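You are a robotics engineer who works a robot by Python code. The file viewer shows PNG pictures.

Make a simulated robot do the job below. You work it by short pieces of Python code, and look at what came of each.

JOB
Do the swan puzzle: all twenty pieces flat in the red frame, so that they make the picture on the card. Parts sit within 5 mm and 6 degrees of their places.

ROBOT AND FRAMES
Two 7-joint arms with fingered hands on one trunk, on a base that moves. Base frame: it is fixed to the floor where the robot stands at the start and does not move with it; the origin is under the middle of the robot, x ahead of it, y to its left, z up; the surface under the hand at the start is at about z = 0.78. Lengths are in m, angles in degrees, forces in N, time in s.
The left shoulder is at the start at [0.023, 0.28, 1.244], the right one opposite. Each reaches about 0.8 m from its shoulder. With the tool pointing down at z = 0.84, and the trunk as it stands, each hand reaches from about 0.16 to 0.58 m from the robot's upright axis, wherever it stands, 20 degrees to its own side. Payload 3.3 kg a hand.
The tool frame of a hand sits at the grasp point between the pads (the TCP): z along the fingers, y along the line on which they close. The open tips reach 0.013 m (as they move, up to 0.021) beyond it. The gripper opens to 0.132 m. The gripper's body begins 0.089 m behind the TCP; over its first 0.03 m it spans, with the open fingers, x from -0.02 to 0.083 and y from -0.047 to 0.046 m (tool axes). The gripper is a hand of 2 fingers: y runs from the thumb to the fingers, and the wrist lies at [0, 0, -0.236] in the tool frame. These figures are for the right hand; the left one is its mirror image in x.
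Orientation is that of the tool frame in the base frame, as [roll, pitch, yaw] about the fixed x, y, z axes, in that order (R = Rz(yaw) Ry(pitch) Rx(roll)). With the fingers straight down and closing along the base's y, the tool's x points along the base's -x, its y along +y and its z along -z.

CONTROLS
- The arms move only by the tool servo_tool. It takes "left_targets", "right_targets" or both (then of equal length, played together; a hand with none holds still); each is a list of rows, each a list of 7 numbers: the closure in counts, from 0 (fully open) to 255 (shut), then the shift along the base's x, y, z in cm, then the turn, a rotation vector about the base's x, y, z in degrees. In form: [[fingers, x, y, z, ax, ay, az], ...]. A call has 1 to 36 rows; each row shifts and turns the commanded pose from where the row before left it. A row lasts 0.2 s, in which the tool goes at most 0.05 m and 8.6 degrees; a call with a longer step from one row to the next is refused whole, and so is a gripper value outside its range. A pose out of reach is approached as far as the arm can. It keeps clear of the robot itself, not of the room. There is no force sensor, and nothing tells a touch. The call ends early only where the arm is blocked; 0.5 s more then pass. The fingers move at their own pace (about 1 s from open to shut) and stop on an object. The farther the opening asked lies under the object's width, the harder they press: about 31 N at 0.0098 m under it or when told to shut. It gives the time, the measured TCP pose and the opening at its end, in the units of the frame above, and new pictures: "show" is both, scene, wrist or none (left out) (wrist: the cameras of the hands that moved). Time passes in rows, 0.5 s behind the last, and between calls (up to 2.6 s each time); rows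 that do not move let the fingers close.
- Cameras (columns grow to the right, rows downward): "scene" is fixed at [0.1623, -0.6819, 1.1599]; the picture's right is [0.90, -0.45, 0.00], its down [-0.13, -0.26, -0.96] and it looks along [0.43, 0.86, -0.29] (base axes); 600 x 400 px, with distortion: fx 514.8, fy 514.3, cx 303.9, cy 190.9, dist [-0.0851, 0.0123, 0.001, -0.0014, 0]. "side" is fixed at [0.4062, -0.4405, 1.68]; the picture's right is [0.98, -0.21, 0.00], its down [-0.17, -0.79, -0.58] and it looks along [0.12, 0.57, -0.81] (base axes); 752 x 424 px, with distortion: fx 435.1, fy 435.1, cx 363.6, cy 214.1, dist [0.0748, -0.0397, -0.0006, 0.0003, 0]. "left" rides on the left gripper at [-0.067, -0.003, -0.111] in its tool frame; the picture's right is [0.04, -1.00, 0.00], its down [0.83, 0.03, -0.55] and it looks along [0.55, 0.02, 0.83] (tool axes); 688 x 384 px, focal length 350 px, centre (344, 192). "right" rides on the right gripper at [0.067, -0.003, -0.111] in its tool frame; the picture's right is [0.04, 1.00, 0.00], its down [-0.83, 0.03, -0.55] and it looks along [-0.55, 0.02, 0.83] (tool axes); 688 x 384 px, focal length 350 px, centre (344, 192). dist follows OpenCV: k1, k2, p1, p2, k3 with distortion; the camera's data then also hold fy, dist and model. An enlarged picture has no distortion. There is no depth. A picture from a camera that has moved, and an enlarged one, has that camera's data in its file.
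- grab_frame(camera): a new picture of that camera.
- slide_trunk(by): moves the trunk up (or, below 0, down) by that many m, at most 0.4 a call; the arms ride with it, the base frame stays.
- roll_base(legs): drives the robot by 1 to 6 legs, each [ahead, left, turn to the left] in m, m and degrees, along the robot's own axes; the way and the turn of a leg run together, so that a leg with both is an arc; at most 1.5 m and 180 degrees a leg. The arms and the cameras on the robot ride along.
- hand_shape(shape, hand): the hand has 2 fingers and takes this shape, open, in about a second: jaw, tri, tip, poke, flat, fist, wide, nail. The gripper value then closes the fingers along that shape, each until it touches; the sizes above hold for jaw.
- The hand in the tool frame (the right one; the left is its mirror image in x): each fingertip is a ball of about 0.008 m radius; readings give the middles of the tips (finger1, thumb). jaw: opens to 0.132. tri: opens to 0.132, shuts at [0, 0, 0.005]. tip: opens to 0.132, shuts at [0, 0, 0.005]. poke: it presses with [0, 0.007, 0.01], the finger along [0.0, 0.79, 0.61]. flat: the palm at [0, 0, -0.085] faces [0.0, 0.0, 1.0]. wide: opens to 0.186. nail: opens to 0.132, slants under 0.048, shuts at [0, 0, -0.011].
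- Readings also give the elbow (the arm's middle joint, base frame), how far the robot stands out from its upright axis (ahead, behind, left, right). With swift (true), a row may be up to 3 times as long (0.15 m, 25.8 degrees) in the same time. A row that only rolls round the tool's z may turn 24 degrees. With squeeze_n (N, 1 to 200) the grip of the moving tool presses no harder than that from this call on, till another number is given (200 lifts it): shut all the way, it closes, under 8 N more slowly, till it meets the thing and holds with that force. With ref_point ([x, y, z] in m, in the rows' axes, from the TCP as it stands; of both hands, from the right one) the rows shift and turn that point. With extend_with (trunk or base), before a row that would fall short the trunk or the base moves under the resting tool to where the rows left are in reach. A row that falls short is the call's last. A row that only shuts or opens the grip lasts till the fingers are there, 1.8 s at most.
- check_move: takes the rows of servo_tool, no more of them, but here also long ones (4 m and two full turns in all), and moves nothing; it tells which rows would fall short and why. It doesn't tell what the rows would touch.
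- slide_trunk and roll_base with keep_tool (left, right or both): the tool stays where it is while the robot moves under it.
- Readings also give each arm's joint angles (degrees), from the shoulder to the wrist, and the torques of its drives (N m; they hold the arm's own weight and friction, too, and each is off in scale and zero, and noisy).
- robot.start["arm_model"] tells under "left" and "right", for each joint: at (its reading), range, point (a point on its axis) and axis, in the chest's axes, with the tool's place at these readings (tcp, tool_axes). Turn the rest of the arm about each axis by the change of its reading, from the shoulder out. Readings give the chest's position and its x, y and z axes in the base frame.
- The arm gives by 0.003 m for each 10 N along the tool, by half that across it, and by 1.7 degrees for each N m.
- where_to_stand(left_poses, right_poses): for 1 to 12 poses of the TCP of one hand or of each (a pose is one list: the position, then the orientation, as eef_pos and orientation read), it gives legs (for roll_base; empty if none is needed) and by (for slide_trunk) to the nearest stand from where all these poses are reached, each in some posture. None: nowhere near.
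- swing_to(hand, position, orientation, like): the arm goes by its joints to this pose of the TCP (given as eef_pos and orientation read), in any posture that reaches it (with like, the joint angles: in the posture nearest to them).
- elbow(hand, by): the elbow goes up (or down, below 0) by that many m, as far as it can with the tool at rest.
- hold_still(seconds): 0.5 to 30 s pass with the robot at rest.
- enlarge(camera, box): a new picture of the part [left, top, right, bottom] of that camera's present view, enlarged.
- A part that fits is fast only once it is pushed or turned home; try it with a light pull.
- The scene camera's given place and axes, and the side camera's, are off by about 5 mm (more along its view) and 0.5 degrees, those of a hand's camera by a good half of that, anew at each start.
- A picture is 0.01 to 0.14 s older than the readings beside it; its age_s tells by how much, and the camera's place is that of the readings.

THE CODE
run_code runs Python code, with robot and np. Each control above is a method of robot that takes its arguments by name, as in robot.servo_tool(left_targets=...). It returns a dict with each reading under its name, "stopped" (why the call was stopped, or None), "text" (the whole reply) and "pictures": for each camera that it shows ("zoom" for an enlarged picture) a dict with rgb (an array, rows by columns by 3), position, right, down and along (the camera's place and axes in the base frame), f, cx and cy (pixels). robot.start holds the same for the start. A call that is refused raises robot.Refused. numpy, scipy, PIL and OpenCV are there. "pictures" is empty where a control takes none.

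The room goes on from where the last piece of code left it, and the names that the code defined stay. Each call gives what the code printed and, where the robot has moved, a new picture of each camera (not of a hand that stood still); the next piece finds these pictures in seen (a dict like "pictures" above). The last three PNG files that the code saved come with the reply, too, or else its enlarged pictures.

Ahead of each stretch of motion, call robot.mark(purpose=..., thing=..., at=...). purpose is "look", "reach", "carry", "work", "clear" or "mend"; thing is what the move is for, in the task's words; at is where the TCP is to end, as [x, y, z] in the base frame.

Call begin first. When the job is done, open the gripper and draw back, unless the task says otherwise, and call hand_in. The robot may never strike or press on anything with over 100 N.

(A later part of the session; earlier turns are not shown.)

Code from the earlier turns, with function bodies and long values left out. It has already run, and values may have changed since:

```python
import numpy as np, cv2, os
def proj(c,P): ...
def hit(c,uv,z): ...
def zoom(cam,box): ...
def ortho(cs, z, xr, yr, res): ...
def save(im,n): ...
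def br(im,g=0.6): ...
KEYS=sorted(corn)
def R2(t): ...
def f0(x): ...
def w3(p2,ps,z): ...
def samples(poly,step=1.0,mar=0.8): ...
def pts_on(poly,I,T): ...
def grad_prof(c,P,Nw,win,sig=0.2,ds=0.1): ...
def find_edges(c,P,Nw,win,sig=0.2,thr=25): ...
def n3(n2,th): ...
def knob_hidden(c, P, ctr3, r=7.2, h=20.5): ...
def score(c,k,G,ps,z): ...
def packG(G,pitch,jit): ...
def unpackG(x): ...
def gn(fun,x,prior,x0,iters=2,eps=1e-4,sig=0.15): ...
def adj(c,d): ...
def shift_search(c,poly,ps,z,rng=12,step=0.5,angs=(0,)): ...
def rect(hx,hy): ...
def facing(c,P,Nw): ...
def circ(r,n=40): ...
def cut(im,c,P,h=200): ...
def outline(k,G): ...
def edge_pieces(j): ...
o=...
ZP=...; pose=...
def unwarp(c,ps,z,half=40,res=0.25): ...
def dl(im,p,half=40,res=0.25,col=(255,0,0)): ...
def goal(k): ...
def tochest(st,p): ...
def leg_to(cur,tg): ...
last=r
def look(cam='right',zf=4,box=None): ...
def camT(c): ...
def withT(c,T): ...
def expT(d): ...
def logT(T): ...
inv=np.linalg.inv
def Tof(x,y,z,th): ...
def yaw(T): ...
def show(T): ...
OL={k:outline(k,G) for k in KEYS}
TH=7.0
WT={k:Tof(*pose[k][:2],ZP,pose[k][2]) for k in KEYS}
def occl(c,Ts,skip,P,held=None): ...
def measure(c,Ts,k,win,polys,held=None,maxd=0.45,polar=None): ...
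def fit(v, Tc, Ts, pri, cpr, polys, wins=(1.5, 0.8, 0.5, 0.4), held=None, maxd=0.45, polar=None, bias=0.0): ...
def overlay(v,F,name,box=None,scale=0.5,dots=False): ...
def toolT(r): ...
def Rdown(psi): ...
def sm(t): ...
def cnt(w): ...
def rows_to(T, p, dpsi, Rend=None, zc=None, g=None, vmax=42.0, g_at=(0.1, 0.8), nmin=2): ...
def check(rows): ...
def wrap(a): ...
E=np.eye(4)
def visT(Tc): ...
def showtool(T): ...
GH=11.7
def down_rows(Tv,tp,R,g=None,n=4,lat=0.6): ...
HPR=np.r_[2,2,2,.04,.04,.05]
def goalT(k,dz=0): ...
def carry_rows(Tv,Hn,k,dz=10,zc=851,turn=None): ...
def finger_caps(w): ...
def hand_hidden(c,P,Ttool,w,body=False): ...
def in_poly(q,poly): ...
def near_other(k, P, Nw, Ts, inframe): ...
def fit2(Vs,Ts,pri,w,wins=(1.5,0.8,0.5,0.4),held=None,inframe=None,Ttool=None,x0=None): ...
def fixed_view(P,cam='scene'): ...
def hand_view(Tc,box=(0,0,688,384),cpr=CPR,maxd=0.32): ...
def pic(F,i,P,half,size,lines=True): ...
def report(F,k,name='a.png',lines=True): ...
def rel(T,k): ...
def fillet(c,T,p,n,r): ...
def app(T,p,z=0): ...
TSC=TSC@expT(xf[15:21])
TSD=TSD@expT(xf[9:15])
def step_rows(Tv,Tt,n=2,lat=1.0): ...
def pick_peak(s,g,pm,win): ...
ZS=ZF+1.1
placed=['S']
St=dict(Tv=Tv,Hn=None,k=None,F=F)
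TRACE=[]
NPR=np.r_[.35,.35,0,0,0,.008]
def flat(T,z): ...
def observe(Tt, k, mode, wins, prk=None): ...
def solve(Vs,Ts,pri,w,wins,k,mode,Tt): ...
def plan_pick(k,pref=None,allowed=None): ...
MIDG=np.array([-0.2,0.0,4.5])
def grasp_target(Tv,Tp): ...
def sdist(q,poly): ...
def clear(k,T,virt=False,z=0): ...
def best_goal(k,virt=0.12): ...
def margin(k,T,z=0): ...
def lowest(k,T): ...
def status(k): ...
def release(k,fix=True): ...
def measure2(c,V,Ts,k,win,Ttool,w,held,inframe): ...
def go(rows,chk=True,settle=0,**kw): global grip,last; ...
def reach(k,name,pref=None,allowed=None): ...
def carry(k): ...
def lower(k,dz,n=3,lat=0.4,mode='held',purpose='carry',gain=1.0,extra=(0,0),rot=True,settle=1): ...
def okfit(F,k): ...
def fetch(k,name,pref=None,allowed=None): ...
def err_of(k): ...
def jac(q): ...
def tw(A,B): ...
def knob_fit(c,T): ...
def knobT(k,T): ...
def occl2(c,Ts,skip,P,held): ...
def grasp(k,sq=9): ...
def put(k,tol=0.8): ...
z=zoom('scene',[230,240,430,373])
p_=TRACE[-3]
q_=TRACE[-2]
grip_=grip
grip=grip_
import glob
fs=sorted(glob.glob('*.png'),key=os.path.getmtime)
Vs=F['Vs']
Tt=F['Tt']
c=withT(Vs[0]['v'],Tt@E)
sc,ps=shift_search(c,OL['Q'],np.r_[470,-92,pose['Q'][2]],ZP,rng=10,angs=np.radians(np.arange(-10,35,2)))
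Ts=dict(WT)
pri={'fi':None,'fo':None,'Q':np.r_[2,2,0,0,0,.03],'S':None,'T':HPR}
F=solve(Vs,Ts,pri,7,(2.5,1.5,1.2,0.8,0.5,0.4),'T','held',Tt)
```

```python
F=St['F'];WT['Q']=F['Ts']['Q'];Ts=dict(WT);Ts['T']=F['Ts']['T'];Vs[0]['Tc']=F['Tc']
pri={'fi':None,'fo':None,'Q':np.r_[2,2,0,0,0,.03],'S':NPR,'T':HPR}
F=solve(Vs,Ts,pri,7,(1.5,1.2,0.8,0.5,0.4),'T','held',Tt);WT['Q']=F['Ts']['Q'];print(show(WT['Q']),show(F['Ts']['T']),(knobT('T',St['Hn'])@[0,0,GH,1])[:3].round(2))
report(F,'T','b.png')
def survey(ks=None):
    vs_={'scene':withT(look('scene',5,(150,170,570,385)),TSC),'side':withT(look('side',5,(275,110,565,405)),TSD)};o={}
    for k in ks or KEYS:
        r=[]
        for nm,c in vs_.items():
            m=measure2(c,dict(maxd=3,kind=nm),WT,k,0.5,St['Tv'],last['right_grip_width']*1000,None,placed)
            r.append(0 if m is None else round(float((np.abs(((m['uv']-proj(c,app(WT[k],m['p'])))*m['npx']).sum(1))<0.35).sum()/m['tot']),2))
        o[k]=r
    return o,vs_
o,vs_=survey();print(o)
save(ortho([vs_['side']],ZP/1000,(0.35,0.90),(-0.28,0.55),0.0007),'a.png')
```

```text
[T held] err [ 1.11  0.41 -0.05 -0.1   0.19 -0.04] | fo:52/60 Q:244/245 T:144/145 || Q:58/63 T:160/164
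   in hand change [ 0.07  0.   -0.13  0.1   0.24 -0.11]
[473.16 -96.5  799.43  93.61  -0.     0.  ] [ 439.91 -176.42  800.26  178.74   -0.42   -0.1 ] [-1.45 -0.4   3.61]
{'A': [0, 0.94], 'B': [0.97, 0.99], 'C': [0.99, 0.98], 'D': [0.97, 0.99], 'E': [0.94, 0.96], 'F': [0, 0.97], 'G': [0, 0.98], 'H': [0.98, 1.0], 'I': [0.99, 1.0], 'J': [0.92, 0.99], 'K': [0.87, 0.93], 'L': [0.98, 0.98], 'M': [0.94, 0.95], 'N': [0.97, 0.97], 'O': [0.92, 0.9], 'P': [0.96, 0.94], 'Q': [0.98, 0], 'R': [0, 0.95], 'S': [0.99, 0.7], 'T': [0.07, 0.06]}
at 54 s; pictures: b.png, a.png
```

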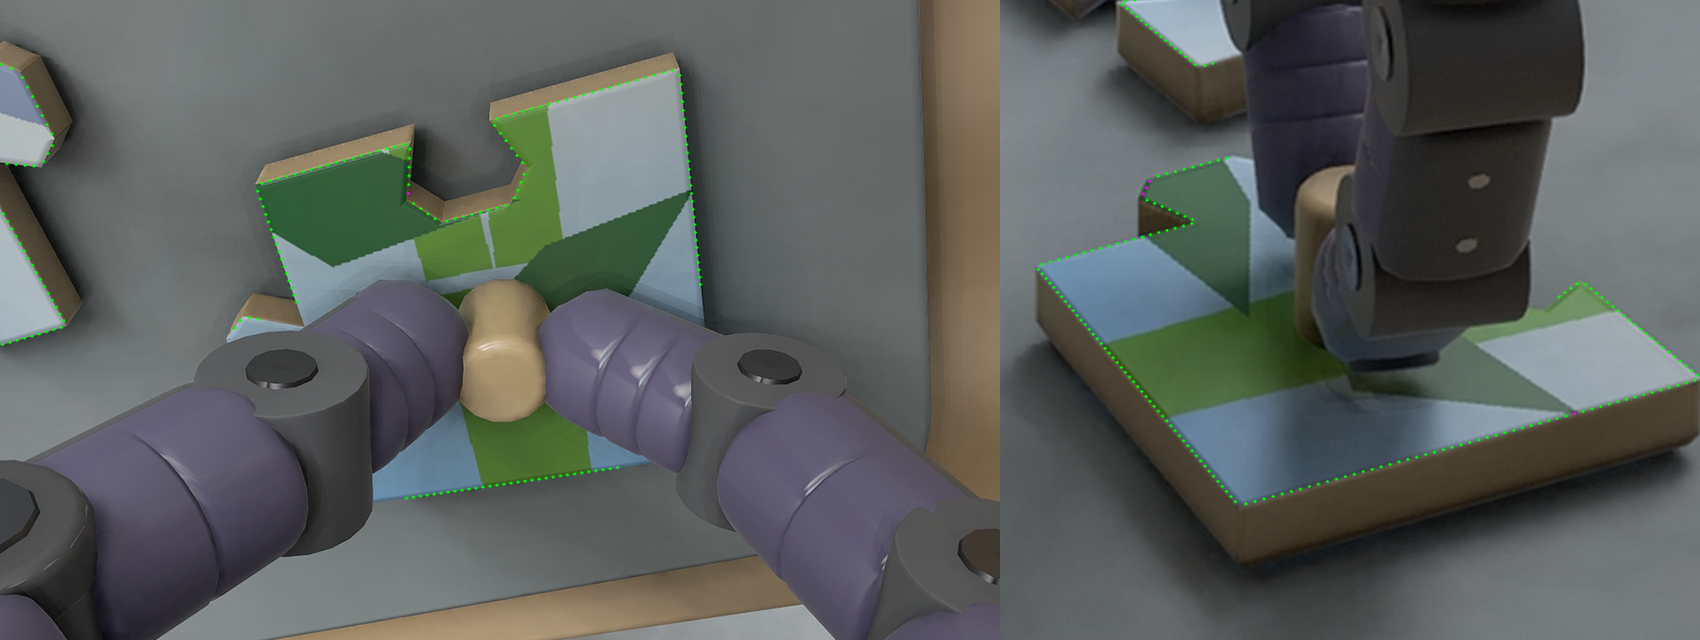

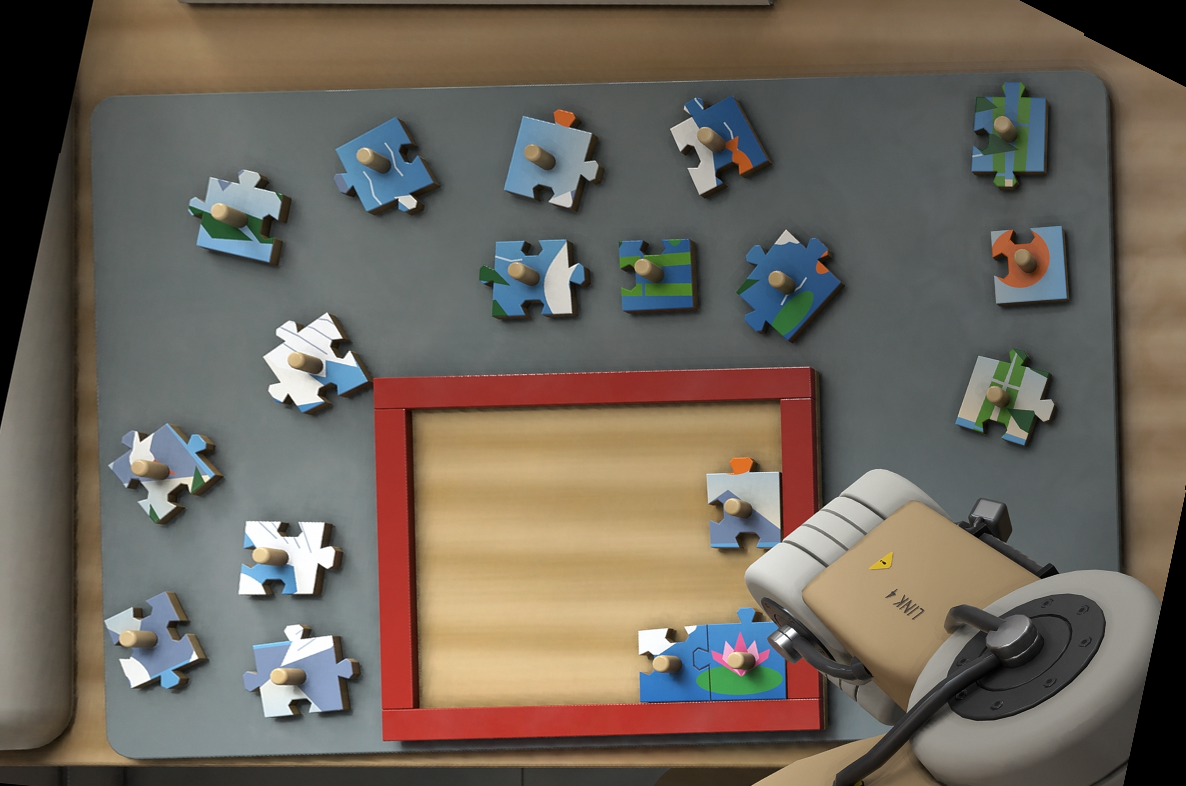

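```python
ZC=862
def ahead(): h=np.radians(last['robot x, y, heading'][2]);return np.array([np.cos(h),np.sin(h)])
def bias():
    # what the first short move after a long one tends to add
    F=St['F'];return 0.55*ahead()-0.2*(St['Tv'][:2,3]-F['Tt'][:2,3])
def carry(k):
    Tv=St['Tv'];Tt=best_goal(k)@Tof(0,0,TH+5,0)@inv(St['Hn']);d=wrap(np.degrees(yaw(Tt)-yaw(Tv)));d=St['turn']+wrap(d-St['turn'])
    for zc in (ZC,852):
        rows=rows_to(Tv,Tt[:3,3],d,Tt[:3,:3],zc=zc)
        if check(rows)[0]:break
    robot.mark(purpose='carry',thing=St['name'],at=list(Tt[:3,3]/1000));go(rows,settle=3)
    F=observe(Tt,k,'held',(3.5,2.5,1.5,0.8,0.5,0.4));status(k);return F
def still_there(k):
    best=0
    for cam in('scene','side'):
        V=fixed_view(WT[k][:3,3],cam);c=V['v'];m=measure2(c,V,WT,k,0.6,St['Tv'],last['right_grip_width']*1000,None,placed)
        if m: best=max(best,(np.abs(((m['uv']-proj(c,app(WT[k],m['p'])))*m['npx']).sum(1))<0.45).sum()/m['tot'])
        if best>0.6: break
    return best
def reach(k,name,pref=None,allowed=None):
    s_=still_there(k)
    if s_<0.6: raise RuntimeError('piece %s not confirmed %.2f'%(k,s_))
    d,tn=plan_pick(k,pref,allowed);Tv=St['Tv'];psi=np.degrees(yaw(Tv))+d;R=Rdown(psi);tp=knobT(k,WT[k])[:3,3]+[0,0,GH+21]-R@MIDG
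    for zc in (ZC-6,846):
        rows=rows_to(Tv,tp,d,R,zc=zc if Tv[2,3]<zc+5 else None,g=cnt(28))
        if check(rows)[0]:break
    St.update(turn=tn,name=name);print(k,'pick yaw',round(psi),'d',d,'turn',round(tn))
    robot.mark(purpose='reach',thing=name,at=list(tp/1000));go(rows,settle=2)
    Tt=np.eye(4);Tt[:3,:3]=R;Tt[:3,3]=tp
    F=observe(Tt,k,'mat',(3.5,2.5,1.5,0.8,0.5,0.4));print('   piece',show(inv(WT[k])@F['Ts'][k]));return F
def grasp(k,sq=9):
    Tv=St['Tv'];tp,R=grasp_target(Tv,knobT(k,St['Tp']));b=np.r_[bias(),0];rows=down_rows(Tv,tp-b,R,n=3,lat=0.5)+[[grip,0,0,0,0,0,0],[255,0,0,0,0,0,0]]
    robot.mark(purpose='reach',thing=St['name'],at=list(tp/1000));go(rows,squeeze_n=sq)
    Tt=np.eye(4);Tt[:3,:3]=R;Tt[:3,3]=tp;T0=St['Tp'];St['Hn']=inv(Tt)@T0@Tof(0,0,0.6,0)
    F=observe(Tt,k,'held',(3,2,1.2,0.8,0.5,0.4));print('   bias',b.round(2),'grasp moved it',show(inv(T0)@F['Ts'][k]),'knob in tool',(knobT(k,St['Hn'])@[0,0,GH,1])[:3].round(2));return F
def lower(k,dz,n=3,lat=0.4,mode='held',purpose='carry',gain=1.0,b=(0,0),rot=True,settle=1):
    Tv=St['Tv'];Hn=St['Hn'];Tg=best_goal(k)@Tof(0,0,dz,0)
    if not rot: Tg[:3,:3]=St['Tp'][:3,:3]
    Tt=Tg@inv(Hn);Tt[:2,3]-=(1-gain)*(Tg[:2,3]-St['Tp'][:2,3])+b
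    robot.mark(purpose=purpose,thing=St['name'],at=list(Tt[:3,3]/1000));go(step_rows(Tv,Tt,n,lat),settle=settle)
    F=observe(Tt,k,mode,(1.8,1.2,0.8,0.5,0.4));status(k);return F
def put(k,tol=0.75):
    for it in range(3):
        e=err_of(k)
        if it and e[0]<tol and e[1]<0.6 and e[2]<0.9: break
        if it==2: report(St['F'],k);print('STOP: not in line');return False
        F=lower(k,TH+(1.2 if it==0 else 0.5),n=3 if it==0 else 2,lat=0.5,settle=1,gain=1 if it==0 else 0.65,b=bias() if it==0 else (0,0),rot=it==0 or e[1]>0.4 or e[2]>0.7)
        if not okfit(F,k): report(F,k);print('STOP: fit');return False
    e=err_of(k);F=lower(k,0.2,n=4,lat=0.25,mode='in',rot=e[1]>0.3 or e[2]>0.5,gain=0.65);r_=rel(St['Tp'],k)
    if not(okfit(F,k) and r_[2]<1.0 and np.abs(r_[4:]).max()<1.5): report(F,k);print('STOP: not down');return False
    F=release(k,fix=err_of(k)[0]>0.9);report(F,k);print('placed',placed);return True
F=carry('T')
print(put('T') if okfit(F,'T') else report(F,'T'))
```

```text
moved 31 rows; t 60.6 w 0.0073 [75.1, -11.6, -102.6, 37.2, -72.4, -2.3, 76.5]
  [T held] err [-0.78  0.66 -0.89  0.    0.3   0.17] | fi:46/59 fo:122/122 A:69/71 B:7/14 F:192/194 J:157/161 T:142/142 || fi:129/141 fo:154/154 A:202/231 F:20/25 J:116/124 K:133/160 L:69/72 T:182/205
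   in hand change [ 0.04  0.24  0.46  0.47 -1.1   0.51]
   at [-0.63  0.99 11.58  0.48 -0.95  0.2 ] goal [0.02 0.02 0.  ] margins {'rim': -0.25} underside 4.1
  moved 4 rows; t 61.5 w 0.0072 [74.6, -10.1, -101.7, 39.8, -71.8, -3.8, 77.6]
  [T held] err [-0.54  0.6  -0.01 -0.03  0.   -0.56] | fi:49/56 fo:124/124 A:72/74 F:195/197 J:161/164 T:141/142 || fi:126/133 fo:157/157 A:202/231 F:20/25 J:107/116 K:126/160 L:69/72 T:186/206
   in hand change [ 0.06 -0.01 -0.12  0.01 -0.04 -0.05]
   at [-1.14  0.49  8.08 -0.02 -0.6  -0.04] goal [0.02 0.02 0.  ] margins {'rim': 0.41} underside 0.8
  moved 3 rows; t 62.2 w 0.0072 [74.5, -10.3, -102.0, 39.1, -71.6, -3.5, 77.3]
  [T held] err [-0.04  0.36 -0.19  0.02 -0.02  0.01] | fi:44/56 fo:122/122 A:73/75 F:190/192 J:165/167 T:141/142 || fi:124/131 fo:157/157 A:203/231 F:20/25 J:109/118 K:124/160 L:69/72 T:187/206
   in hand change [ 0.01 -0.   -0.03  0.01 -0.   -0.01]
   at [-0.4   0.55  7.29  0.01 -0.59 -0.03] goal [0.02 0.02 0.  ] margins {'rim': 0.36} underside 0.0
  moved 5 rows; t 63.4 w 0.0072 [73.6, -9.3, -101.7, 39.9, -70.2, -4.0, 76.9]
  [T in] err [-0.44 -0.17 -0.04 -0.03 -0.04  0.32] | fi:48/51 fo:122/122 A:75/79 F:137/139 J:160/163 T:141/142 || fi:93/130 fo:172/172 A:201/231 F:23/26 J:94/102 K:128/161 L:71/74 T:188/204
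   in hand change [-0.01  0.    0.03 -0.04 -0.21  0.01]
   at [-0.59  0.13  0.18 -0.07  0.11  0.05] goal [0.02 0.02 0.  ] margins {'rim': 0.67} underside -6.9
  moved 1 rows; t 64.3 w 0.0283 [73.6, -9.3, -101.7, 39.9, -70.2, -3.9, 76.9]
  [T set] err [-0.09  0.39  0.22  0.01 -0.03  0.05] | fi:46/97 fo:128/128 A:67/69 F:172/174 J:129/131 T:153/154 || fi:123/177 fo:169/169 A:201/231 F:23/26 J:89/96 K:128/161 L:71/74 T:182/201
   at [-0.74  0.5  -0.08  0.01 -0.01 -0.02] goal [0.02 0.02 0.  ] margins {'rim': 0.33} underside -7.1
placed ['S', 'O', 'R', 'T']
True
at 64 s; pictures: scene, right, side, a.png
```

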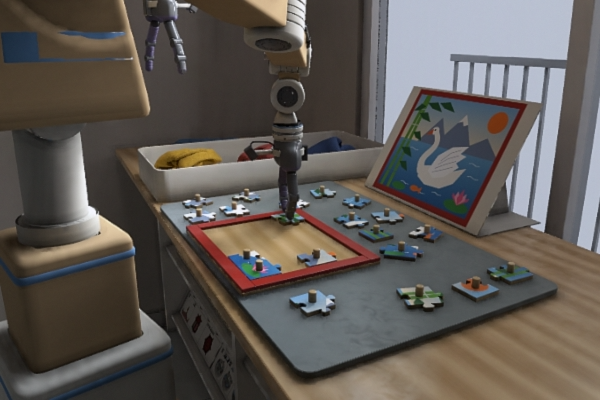

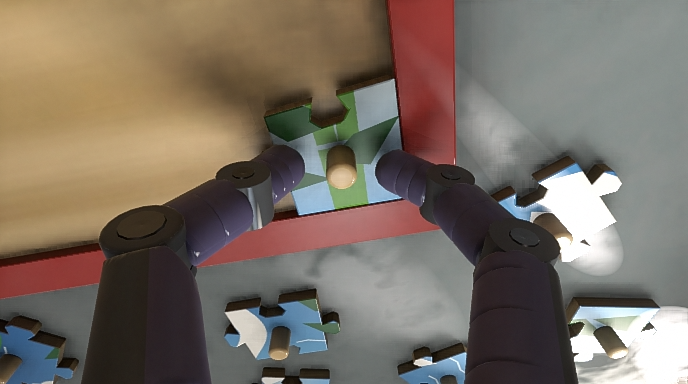

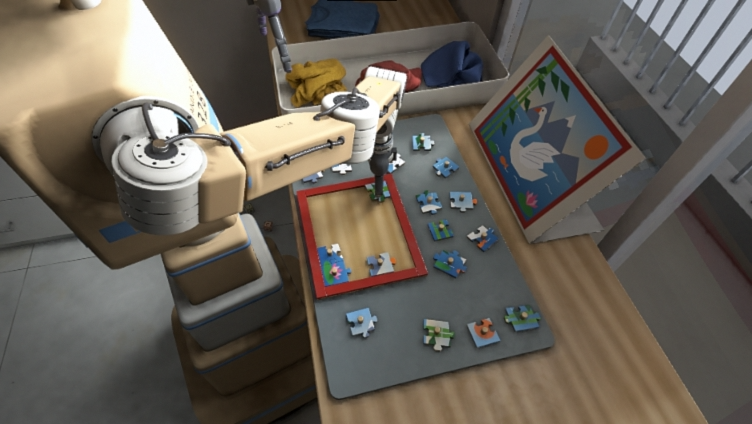

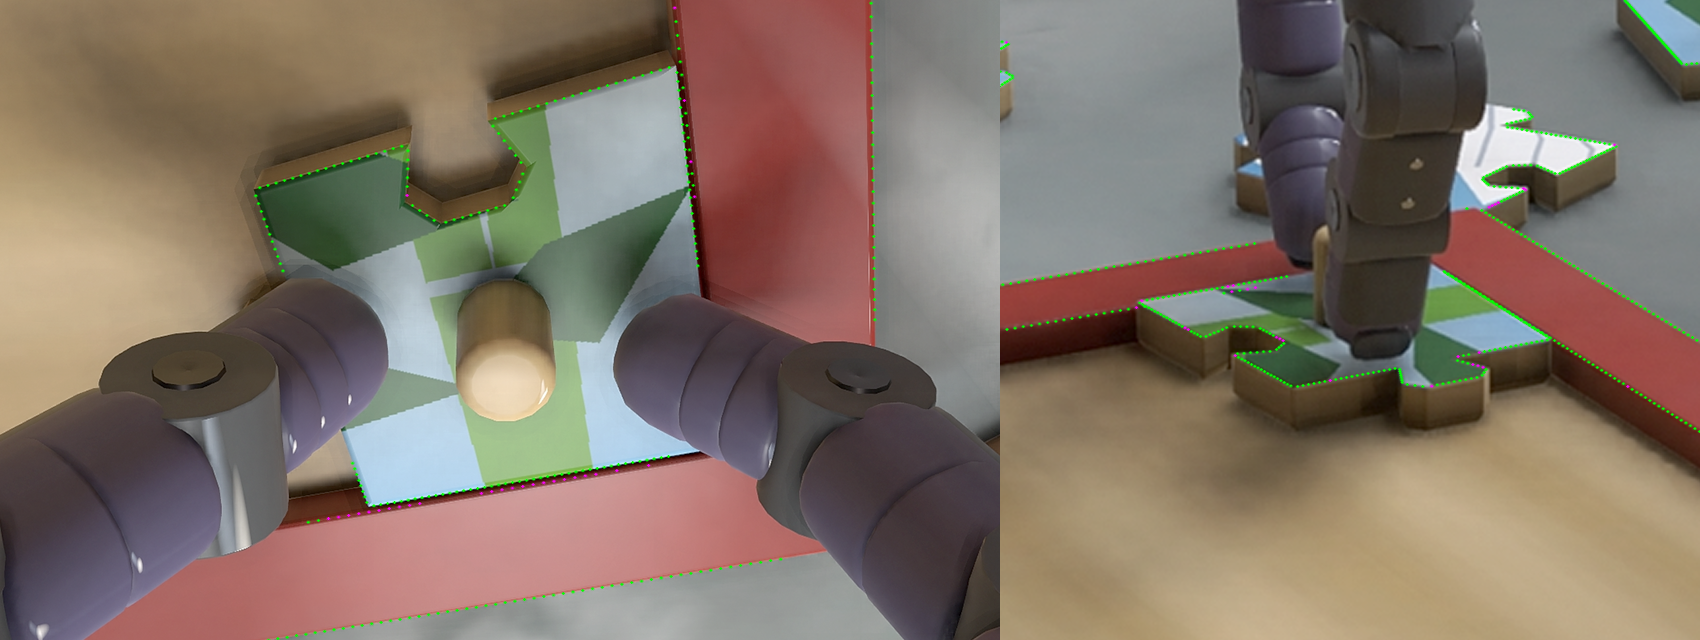

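```python
def bias():
    F=St['F'];return 0.3*ahead()-0.15*(St['Tv'][:2,3]-F['Tt'][:2,3])
def release(k,fix=True):
    Tv=St['Tv'];d=best_goal(k)[:3,3]-St['Tp'][:3,3];dz=min(0,d[2]+0.1);d[2]=0;d*=0.8 if np.linalg.norm(d)>0.25 else 0
    rows=([[255,*map(float,d/10),0,0,0]] if d.any() else [])+([[255,0,0,float(dz/10),0,0,0]] if dz<-0.2 else [])
    if rows:
        d[2]=dz if dz<-0.2 else 0;robot.mark(purpose='carry',thing=St['name'],at=list((Tv[:3,3]+d)/1000));go(rows,chk=False)
    robot.mark(purpose='clear',thing=St['name'],at=list((Tv[:3,3]+d)/1000));go([[cnt(27),0,0,0,0,0,0]],chk=False)
    St['Tp']=Tof(*d,0)@St['Tp'];F=observe(Tof(*d,0)@Tv,k,'set',(1.5,1.0,0.7,0.5,0.4));status(k)
    WT[k]=flat(F['Ts'][k],ZS)
    if k not in placed: placed.append(k)
    return F
def put(k,tol=0.8):
    for it in range(3):
        e=err_of(k)
        if it and e[0]<tol and e[1]<0.6 and e[2]<0.9: break
        if it==2: report(St['F'],k);print('STOP: not in line');return False
        F=lower(k,TH+(1.2 if it==0 else 0.5),n=3 if it==0 else 2,lat=0.5,settle=1,gain=1 if it==0 else 0.7,b=bias() if it==0 else (0,0),rot=it==0 or e[1]>0.4 or e[2]>0.7)
        if not okfit(F,k): report(F,k);print('STOP: fit');return False
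    e=err_of(k);F=lower(k,0.8,n=4,lat=0.25,mode='in',rot=e[1]>0.3 or e[2]>0.5,gain=0.7);r_=rel(St['Tp'],k)
    if not(okfit(F,k) and r_[2]<1.7 and np.abs(r_[4:]).max()<1.5): report(F,k);print('STOP: not down');return False
    F=release(k);report(F,k);print('placed',placed);return True
fetch('P','bamboo piece of the left edge',pref=30) and put('P')
```

```text
P pick yaw 188 d 20.0 turn 20
  moved 20 rows; t 69.1 w 0.0272 [80.0, 57.2, -108.7, 83.8, -61.8, -2.7, 34.0]
  [P mat] err [-0.35 -0.7   0.22 -0.38 -0.23  0.15] | fi:31/31 fo:59/90 E:91/91 H:79/83 I:185/185 P:190/191
   piece [ 0.   -0.01  0.    0.03 -0.    0.  ]
  moved 5 rows; t 71.3 w 0.009 [76.7, 55.5, -109.2, 81.0, -58.3, -3.4, 32.5]
  [P held] err [-0.13 -0.01 -0.48  0.48  0.11 -0.04] | fo:34/62 H:96/99 I:139/139 P:178/178 || I:88/90 P:181/201
   in hand change [ 0.2  -0.23  0.68 -0.38 -0.26  0.31]
   bias [0.34 0.18 0.  ] grasp moved it [ 0.11 -0.27  0.8   0.1  -0.27  0.19] knob in tool [-0.36 -0.27  3.22]
  moved 22 rows; t 76.4 w 0.0091 [77.4, -4.9, -107.1, 64.6, -69.4, -5.6, 57.3]
  [P held] err [ 0.22 -0.06 -0.28 -0.43  0.    0.17] | fi:73/120 fo:156/169 F:15/15 G:67/67 J:184/198 K:85/88 L:178/178 N:99/99 T:72/72 P:174/177 || fi:96/110 fo:116/118 J:180/193 K:129/149 L:242/250 T:129/138 P:167/206
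   updated {'T': array([-0.77,  0.32, -0.01])}
   in hand change [ 0.05 -0.02  0.49 -0.01 -1.35 -0.37]
   at [-0.13  0.13 12.21 -0.3  -1.17 -0.37] goal [-0.41  0.1   0.1 ] margins {'rim': 0.71, 'T': -0.05} underside 4.5
  moved 4 rows; t 77.6 w 0.0091 [77.0, -4.2, -107.2, 64.9, -68.5, -5.7, 56.3]
  [P held] err [ 0.26 -0.4   0.2   0.1   0.11 -0.55] | fi:99/119 fo:155/168 F:28/28 G:45/47 J:172/188 K:77/80 L:168/168 N:103/104 T:78/78 P:176/177 || fi:91/109 fo:112/114 J:155/168 K:130/145 L:243/250 T:125/133 P:159/206
   in hand change [ 0.02  0.01 -0.05  0.    0.03 -0.04]
   at [-0.38 -0.52  8.35  0.19 -0.52 -0.14] goal [-0.43  0.09  0.08] margins {'rim': 1.34, 'T': -0.11} underside 1.1
  moved 5 rows; t 78.7 w 0.0091 [76.0, -3.8, -107.5, 64.2, -67.1, -5.8, 55.2]
  [P in] err [-0.16 -0.39  0.43  0.1  -0.09  0.08] | fi:82/121 fo:145/162 F:30/33 J:140/157 K:78/80 L:165/165 N:94/94 T:120/121 P:176/177 || fi:96/115 fo:115/117 J:134/147 K:126/141 L:243/250 T:142/188 P:154/205
   in hand change [ 0.04  0.03 -0.13  0.03  0.09  0.04]
   at [-0.57 -0.42  1.1   0.22  0.18  0.13] goal [-0.42  0.1   0.08] margins {'rim': 1.17, 'T': 0.15} underside -6.0
  moved 2 rows; t 79.5 w 0.0091 [75.9, -4.2, -107.6, 63.6, -67.0, -5.7, 55.0]
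  moved 1 rows; t 80.5 w 0.0283 [75.9, -4.1, -107.6, 63.8, -67.0, -5.8, 55.1]
  [P set] err [-0.68  0.67 -0.22 -0.01  0.    0.01] | fi:96/139 fo:151/164 F:3/10 J:139/155 K:39/40 L:141/141 N:95/95 T:134/138 P:189/190 || fi:95/120 fo:107/109 J:129/141 K:115/134 L:219/224 T:131/166 P:150/189
   at [-0.35  0.58 -0.01  0.15  0.    0.14] goal [-0.44  0.08  0.07] margins {'rim': 0.19, 'T': 0.19} underside -7.1
placed ['S', 'O', 'R', 'T', 'P']
at 81 s; pictures: scene, right, side, a.png
```

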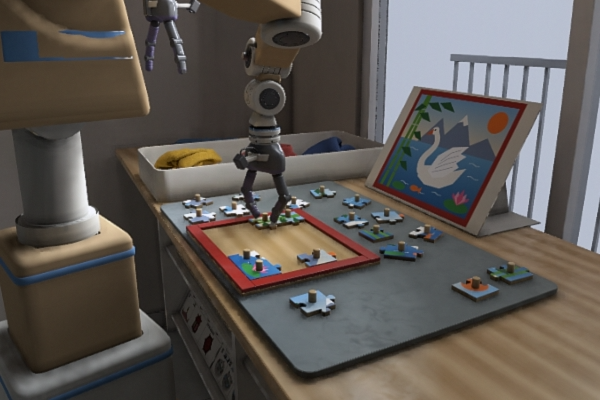

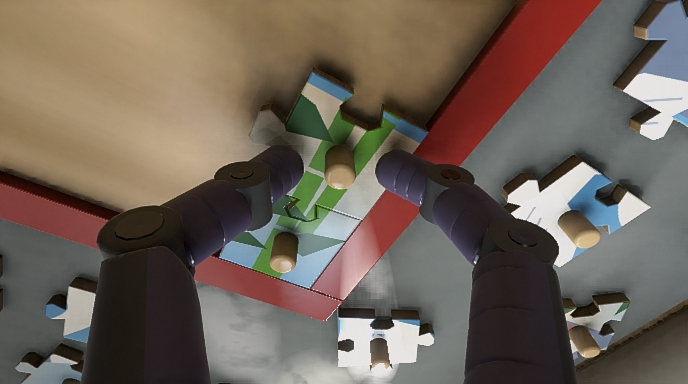

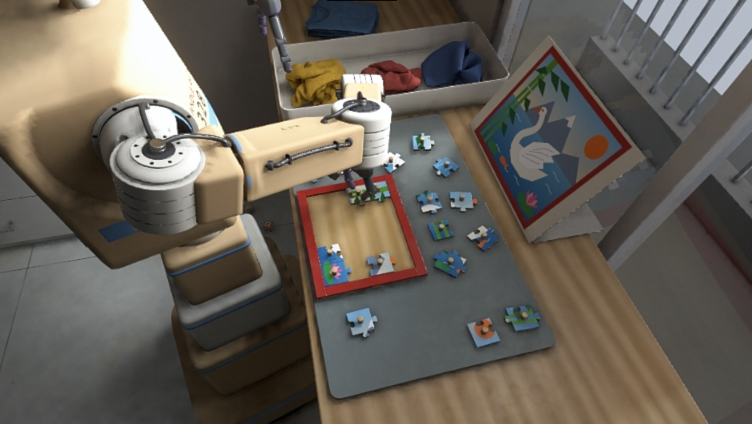

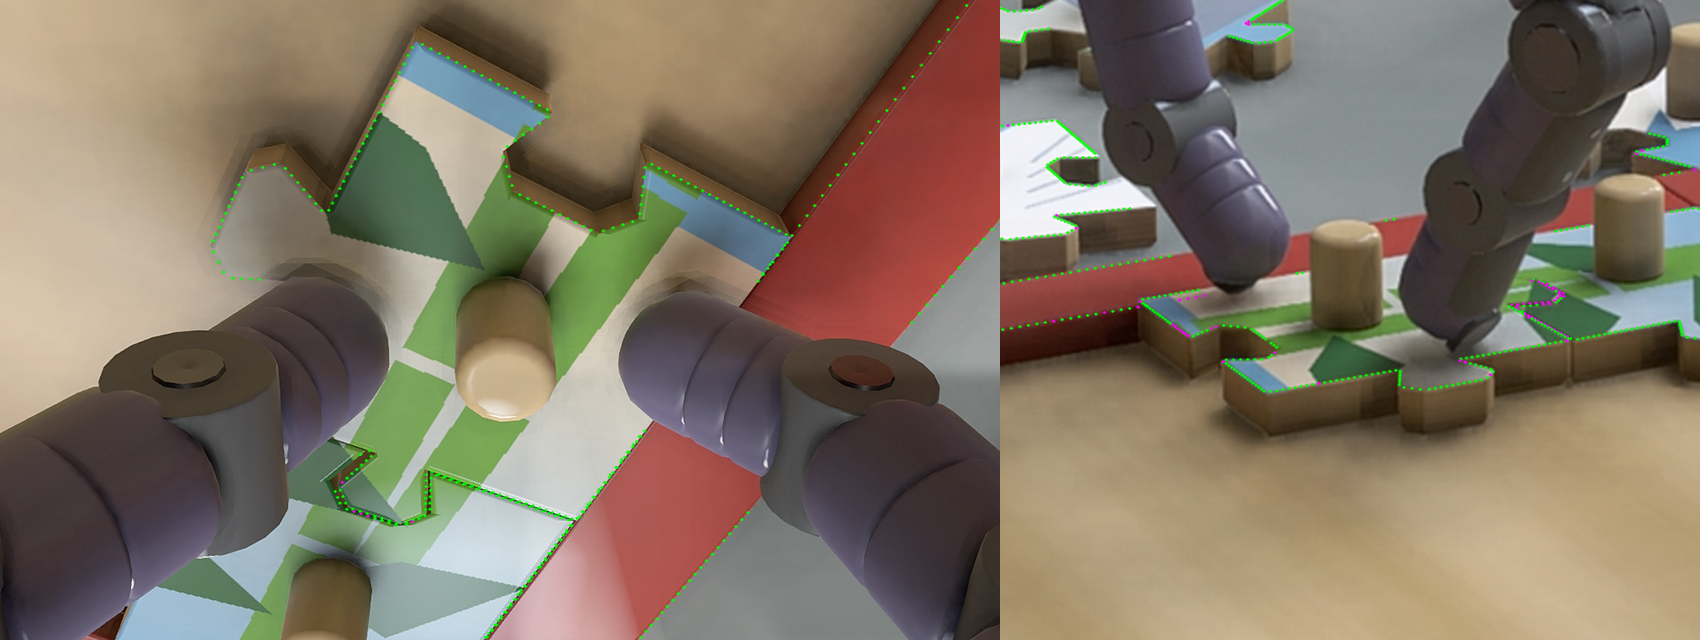

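```python
def release(k,fix=True):
    Tv=St['Tv'];d=best_goal(k)[:3,3]-St['Tp'][:3,3];dz=min(0,d[2]+0.15);d[2]=0;d*=0.5 if np.linalg.norm(d)>0.4 else 0
    d[2]=dz if dz<-0.25 else 0
    if d.any():
        robot.mark(purpose='carry',thing=St['name'],at=list((Tv[:3,3]+d)/1000));go([[255,*map(float,d/10),0,0,0]],chk=False)
    robot.mark(purpose='clear',thing=St['name'],at=list((Tv[:3,3]+d)/1000));go([[cnt(27),0,0,0,0,0,0]],chk=False)
    St['Tp']=Tof(*d,0)@St['Tp'];F=observe(Tof(*d,0)@Tv,k,'set',(1.5,1.0,0.7,0.5,0.4));status(k)
    WT[k]=flat(F['Ts'][k],ZS)
    if k not in placed: placed.append(k)
    return F
def put(k,tol=0.85):
    for it in range(3):
        e=err_of(k)
        if it and e[0]<tol and e[1]<0.6 and e[2]<0.9: break
        if it==2: report(St['F'],k);print('STOP: not in line');return False
        F=lower(k,TH+(1.2 if it==0 else 0.5),n=3 if it==0 else 2,lat=0.5,settle=1,gain=1 if it==0 else 0.65,b=bias() if it==0 else (0,0),rot=it==0 or e[1]>0.4 or e[2]>0.7)
        if not okfit(F,k): report(F,k);print('STOP: fit');return False
    e=err_of(k);F=lower(k,0.5,n=4,lat=0.25,mode='in',rot=e[1]>0.3 or e[2]>0.5,gain=0.75);r_=rel(St['Tp'],k)
    if not(okfit(F,k) and r_[2]<1.4 and np.abs(r_[4:]).max()<1.5): report(F,k);print('STOP: not down');return False
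    F=release(k);report(F,k);print('placed',placed);return True
fetch('Q','sky piece of the top edge',pref=70) and put('Q')
```

```text
Q pick yaw -101 d 50.0 turn -92
  moved 18 rows; t 84.8 w 0.0284 [82.8, 61.1, -121.1, 123.9, -58.9, -23.1, -6.4]
  [Q mat] err [ 1.36 -1.03  0.24  0.   -0.25  0.15] | fi:92/92 fo:81/81 O:69/69 R:155/155 S:156/156 Q:177/179
   piece [-0.05  0.09  0.    0.09 -0.    0.  ]
  moved 5 rows; t 87.3 w 0.0096 [78.7, 59.4, -121.6, 120.8, -55.1, -25.6, -8.7]
  [Q held] err [-0.39  0.13  0.05 -0.05  0.14 -0.07] | fi:72/72 fo:68/68 R:57/57 S:80/80 Q:145/148 || fi:29/29 fo:41/41 S:12/12 Q:168/171
   in hand change [-0.86 -1.48  0.58 -0.61  0.63 -0.35]
   bias [0.09 0.23 0.  ] grasp moved it [-0.73 -1.13  1.23 -0.66  0.5  -0.28] knob in tool [ 0.28 -1.8   3.3 ]
  moved 21 rows; t 92.5 w 0.0092 [78.4, 12.4, -105.4, 71.3, -69.7, -5.8, 87.3]
  [Q held] err [ 0.22  0.54  0.31  0.2   0.11 -0.01] | fi:86/134 fo:138/139 C:26/26 F:119/119 G:199/199 P:58/74 R:169/169 T:212/227 Q:147/149 || fi:37/138 fo:147/150 F:195/207 G:19/19 J:163/181 P:94/129 R:49/52 T:160/220 Q:184/200
   updated {'R': array([ 0.65,  0.47, -0.01])}
   in hand change [-0.13 -0.21  0.09 -0.25 -1.35  0.4 ]
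   at [ 0.14  0.32 12.4  -0.05 -1.35  0.29] goal [-0.  0.  0.] margins {'rim': 0.72} underside 4.7
  moved 4 rows; t 93.4 w 0.0092 [77.7, 13.7, -105.2, 72.4, -68.2, -6.4, 86.7]
  [Q held] err [-0.03  0.39 -0.44 -0.03 -0.27 -0.01] | fi:82/128 fo:134/136 F:118/118 G:199/199 P:64/76 R:153/153 T:216/230 Q:147/149 || fi:34/131 fo:145/147 F:195/207 G:18/19 J:158/175 P:98/129 R:58/92 T:158/220 Q:191/200
   updated {'R': array([0.79, 0.39, 0.03])}
   in hand change [ 0.1  -0.07 -0.23 -0.01  0.02 -0.12]
   at [-0.25  0.33  7.55 -0.04  0.01  0.16] goal [-0.  0.  0.] margins {'rim': 1.09} underside 0.5
  moved 5 rows; t 94.5 w 0.0092 [76.8, 13.3, -105.6, 71.0, -67.3, -6.5, 85.8]
  [Q in] err [-0.04 -0.06 -0.29  0.01  0.02  0.  ] | fi:82/131 fo:126/127 F:108/108 G:181/182 P:72/77 R:136/136 T:201/215 Q:147/149 || fi:55/176 fo:138/142 F:196/207 G:18/19 J:150/168 P:96/129 R:140/142 T:152/215 Q:186/200
   updated {'R': array([ 0.59,  0.49, -0.02])}
   in hand change [ 0.04 -0.01 -0.1   0.01  0.04 -0.07]
   at [-0.06  0.01  0.11 -0.02  0.04  0.07] goal [-0.  0.  0.] margins {'rim': 0.89} underside -6.9
  moved 1 rows; t 95.5 w 0.0276 [76.8, 13.4, -105.6, 71.0, -67.3, -6.5, 85.8]
  [Q set] err [ 0.13  0.13  0.25 -0.01  0.02  0.01] | fi:64/136 fo:132/133 F:133/134 G:182/182 P:72/77 R:135/135 T:203/216 Q:162/163 || fi:53/170 fo:132/135 F:198/207 G:18/19 J:144/161 P:96/129 R:140/142 T:147/210 Q:185/196
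   at [-0.11  0.04 -0.02 -0.09  0.06 -0.04] goal [-0.  0.  0.] margins {'rim': 0.9} underside -7.1
placed ['S', 'O', 'R', 'T', 'P', 'Q']
at 96 s; pictures: scene, right, side, a.png
```

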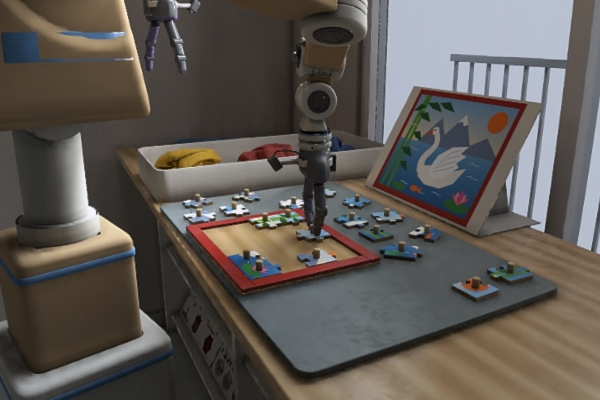

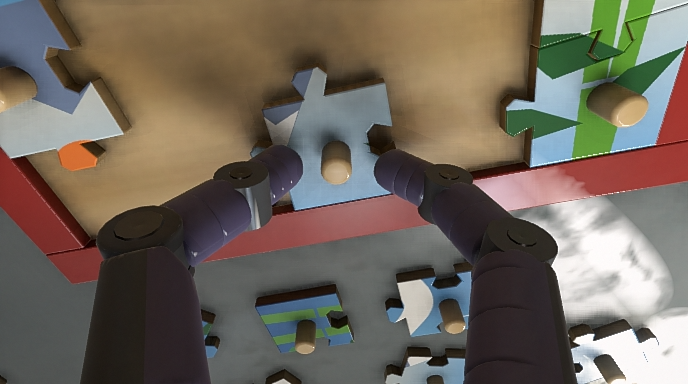

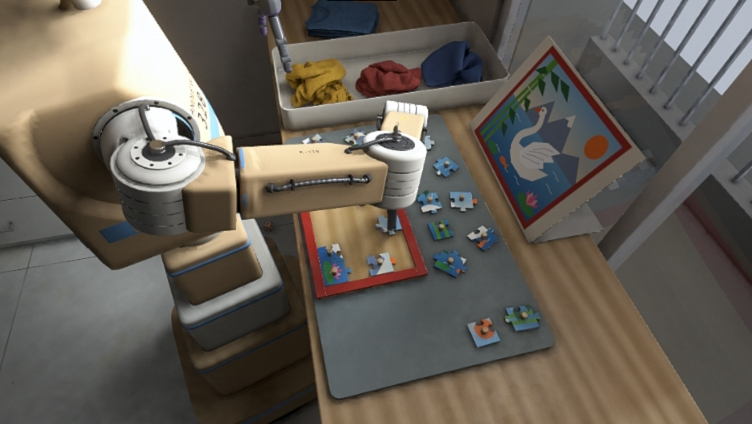

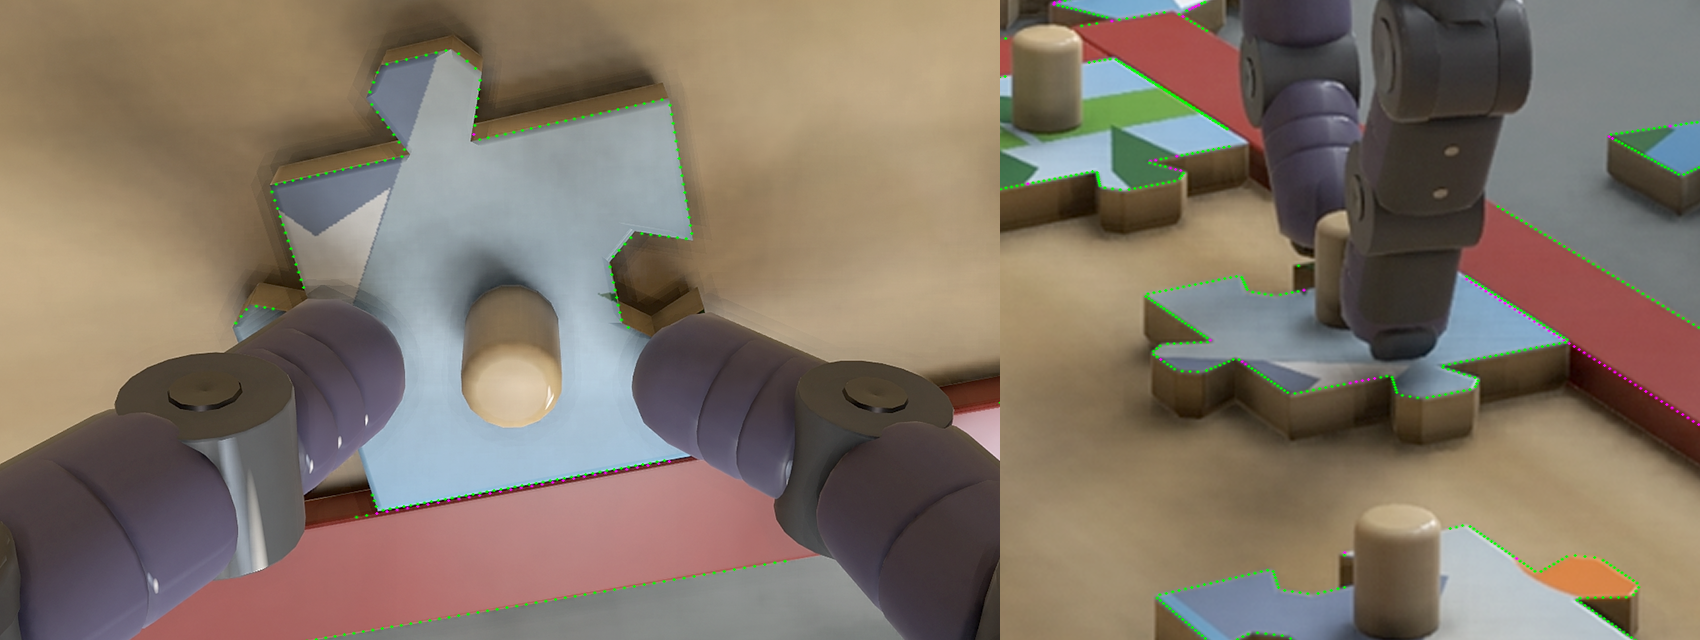

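```python
def test_stand(st,ks,hub=(0.30,-0.30)):
    cur=np.array(last['robot x, y, heading']);W2=lambda a:(R2(np.radians(cur[2]))@a+cur[:2]);p0=np.array(last['right_eef_pos']);j7=last['right_joint angles'][6]
    for k in ks:
        a=tochest(st,WT[k][:2,3]);b=tochest(st,goalT(k)[:2,3])
        W=[np.r_[p0[:2],0.86],np.r_[W2(np.array(hub)),0.86],np.r_[W2(a),0.856],np.r_[W2(a),0.812],np.r_[W2(a),0.862],np.r_[W2(b),0.862],np.r_[W2(b),0.818]];rows=[];p=p0
        for i,w in enumerate(W): rows.append([grip,*((w-p)*100),0,0,j7 if i==1 else 0]);p=w
        print(k,a.round(2),b.round(2),np.hypot(*(a-[.02,-.28])).round(2),np.hypot(*(b-[.02,-.28])).round(2),check(rows)[1].split('\n')[0][:130])
test_stand((0.12,0.115,55),'IEGHFDC');print()
test_stand((0.12,0.36,48),'CABJNKLM')
g=robot.grab_frame(camera='left')['pictures']['left']
for uv in [(224,70),(193,45),(213,141),(161,86),(180,172)]: print(hit(g,uv,0.02).round(3))
print(hit(g,(196,210),0.6).round(2))
save(br(g['rgb']),'a.png')
```

```text
I [ 0.11 -0.65] [ 0.2  -0.44] 0.38 0.24 every row is in reach
E [ 0.17 -0.72] [ 0.3  -0.23] 0.46 0.29 every row is in reach
G [ 0.32 -0.5 ] [ 0.27 -0.19] 0.37 0.27 every row is in reach
H [ 0.24 -0.54] [ 0.23 -0.22] 0.34 0.22 every row is in reach
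F [ 0.39 -0.44] [ 0.26 -0.26] 0.4 0.24 every row is in reach
D [ 0.33 -0.59] [ 0.19 -0.25] 0.44 0.17 every row is in reach
C [ 0.42 -0.52] [ 0.24 -0.41] 0.47 0.25 every row is in reach

C [ 0.3  -0.63] [ 0.11 -0.54] 0.45 0.27 every row is in reach
A [ 0.44 -0.45] [ 0.18 -0.47] 0.45 0.25 every row is in reach
B [ 0.39 -0.55] [-0.  -0.5] 0.45 0.22 every row is in reach
J [ 0.33 -0.41] [ 0.04 -0.46] 0.33 0.18 every row is in reach
N [ 0.19 -0.24] [ 0.07 -0.5 ] 0.18 0.23 every row is in reach
K [ 0.36 -0.28] [ 0.15 -0.43] 0.34 0.2 every row is in reach
L [ 0.26 -0.29] [ 0.07 -0.43] 0.24 0.16 every row is in reach
M [ 0.28 -0.19] [ 0.11 -0.46] 0.28 0.2 every row is in reach
[0.064 0.772 0.02 ]
[0.121 0.872 0.02 ]
[-0.21   0.802  0.02 ]
[-0.039  0.98   0.02 ]
[-0.377  0.927  0.02 ]
[-0.07  0.67  0.6 ]
at 96 s; pictures: scene, side, a.png
```

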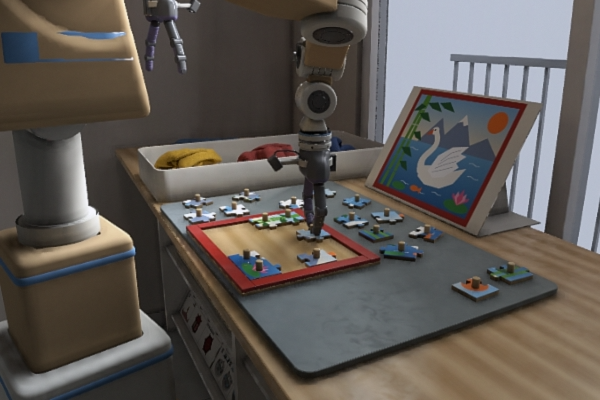

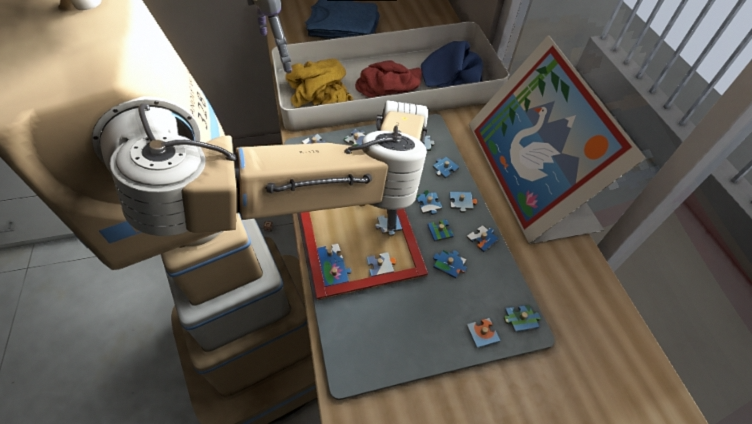

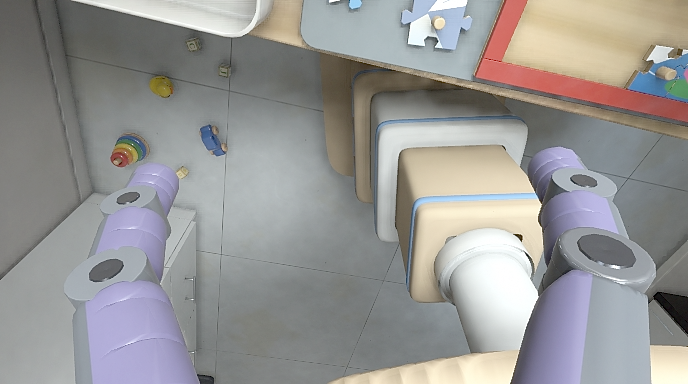

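```python
def move_base(st,thing):
    global last
    Tv=St['Tv'];tp=Tv[:3,3].copy();tp[2]=866
    robot.mark(purpose='clear',thing=St['name'],at=list(tp/1000));go(rows_to(Tv,tp,0,nmin=3));r0=last
    lg=leg_to(np.array(last['robot x, y, heading']),st);print(np.round(lg,3))
    robot.mark(purpose='reach',thing=thing,at=list(tp/1000))
    last=robot.roll_base(legs=[lg],keep_tool='right');print(last['stopped'],last['robot x, y, heading'],r0['right_eef_pos'],last['right_eef_pos'],r0['right_orientation'],last['right_orientation'],last['right_joint angles'])
    Tt=Tv.copy();Tt[:3,3]=tp;return Tt,r0
Tt,r0=move_base((0.12,0.115,55),'far puzzle pieces on the right')
```

```text
moved 3 rows; t 96.5 w 0.0275 [81.4, 15.8, -102.1, 78.1, -73.1, -5.6, 90.0]
[-0.063 -0.043 39.8  ]
None [0.1227, 0.1203, 55.6] [0.5909, 0.1347, 0.8665] [0.5918, 0.1406, 0.8679] [179.2, -0.2, 167.4] [179.5, -0.1, 168.0] [75.3, 63.9, -99.3, 117.9, -71.8, -16.8, 119.4]
at 103 s; pictures: scene, right, left, side
```

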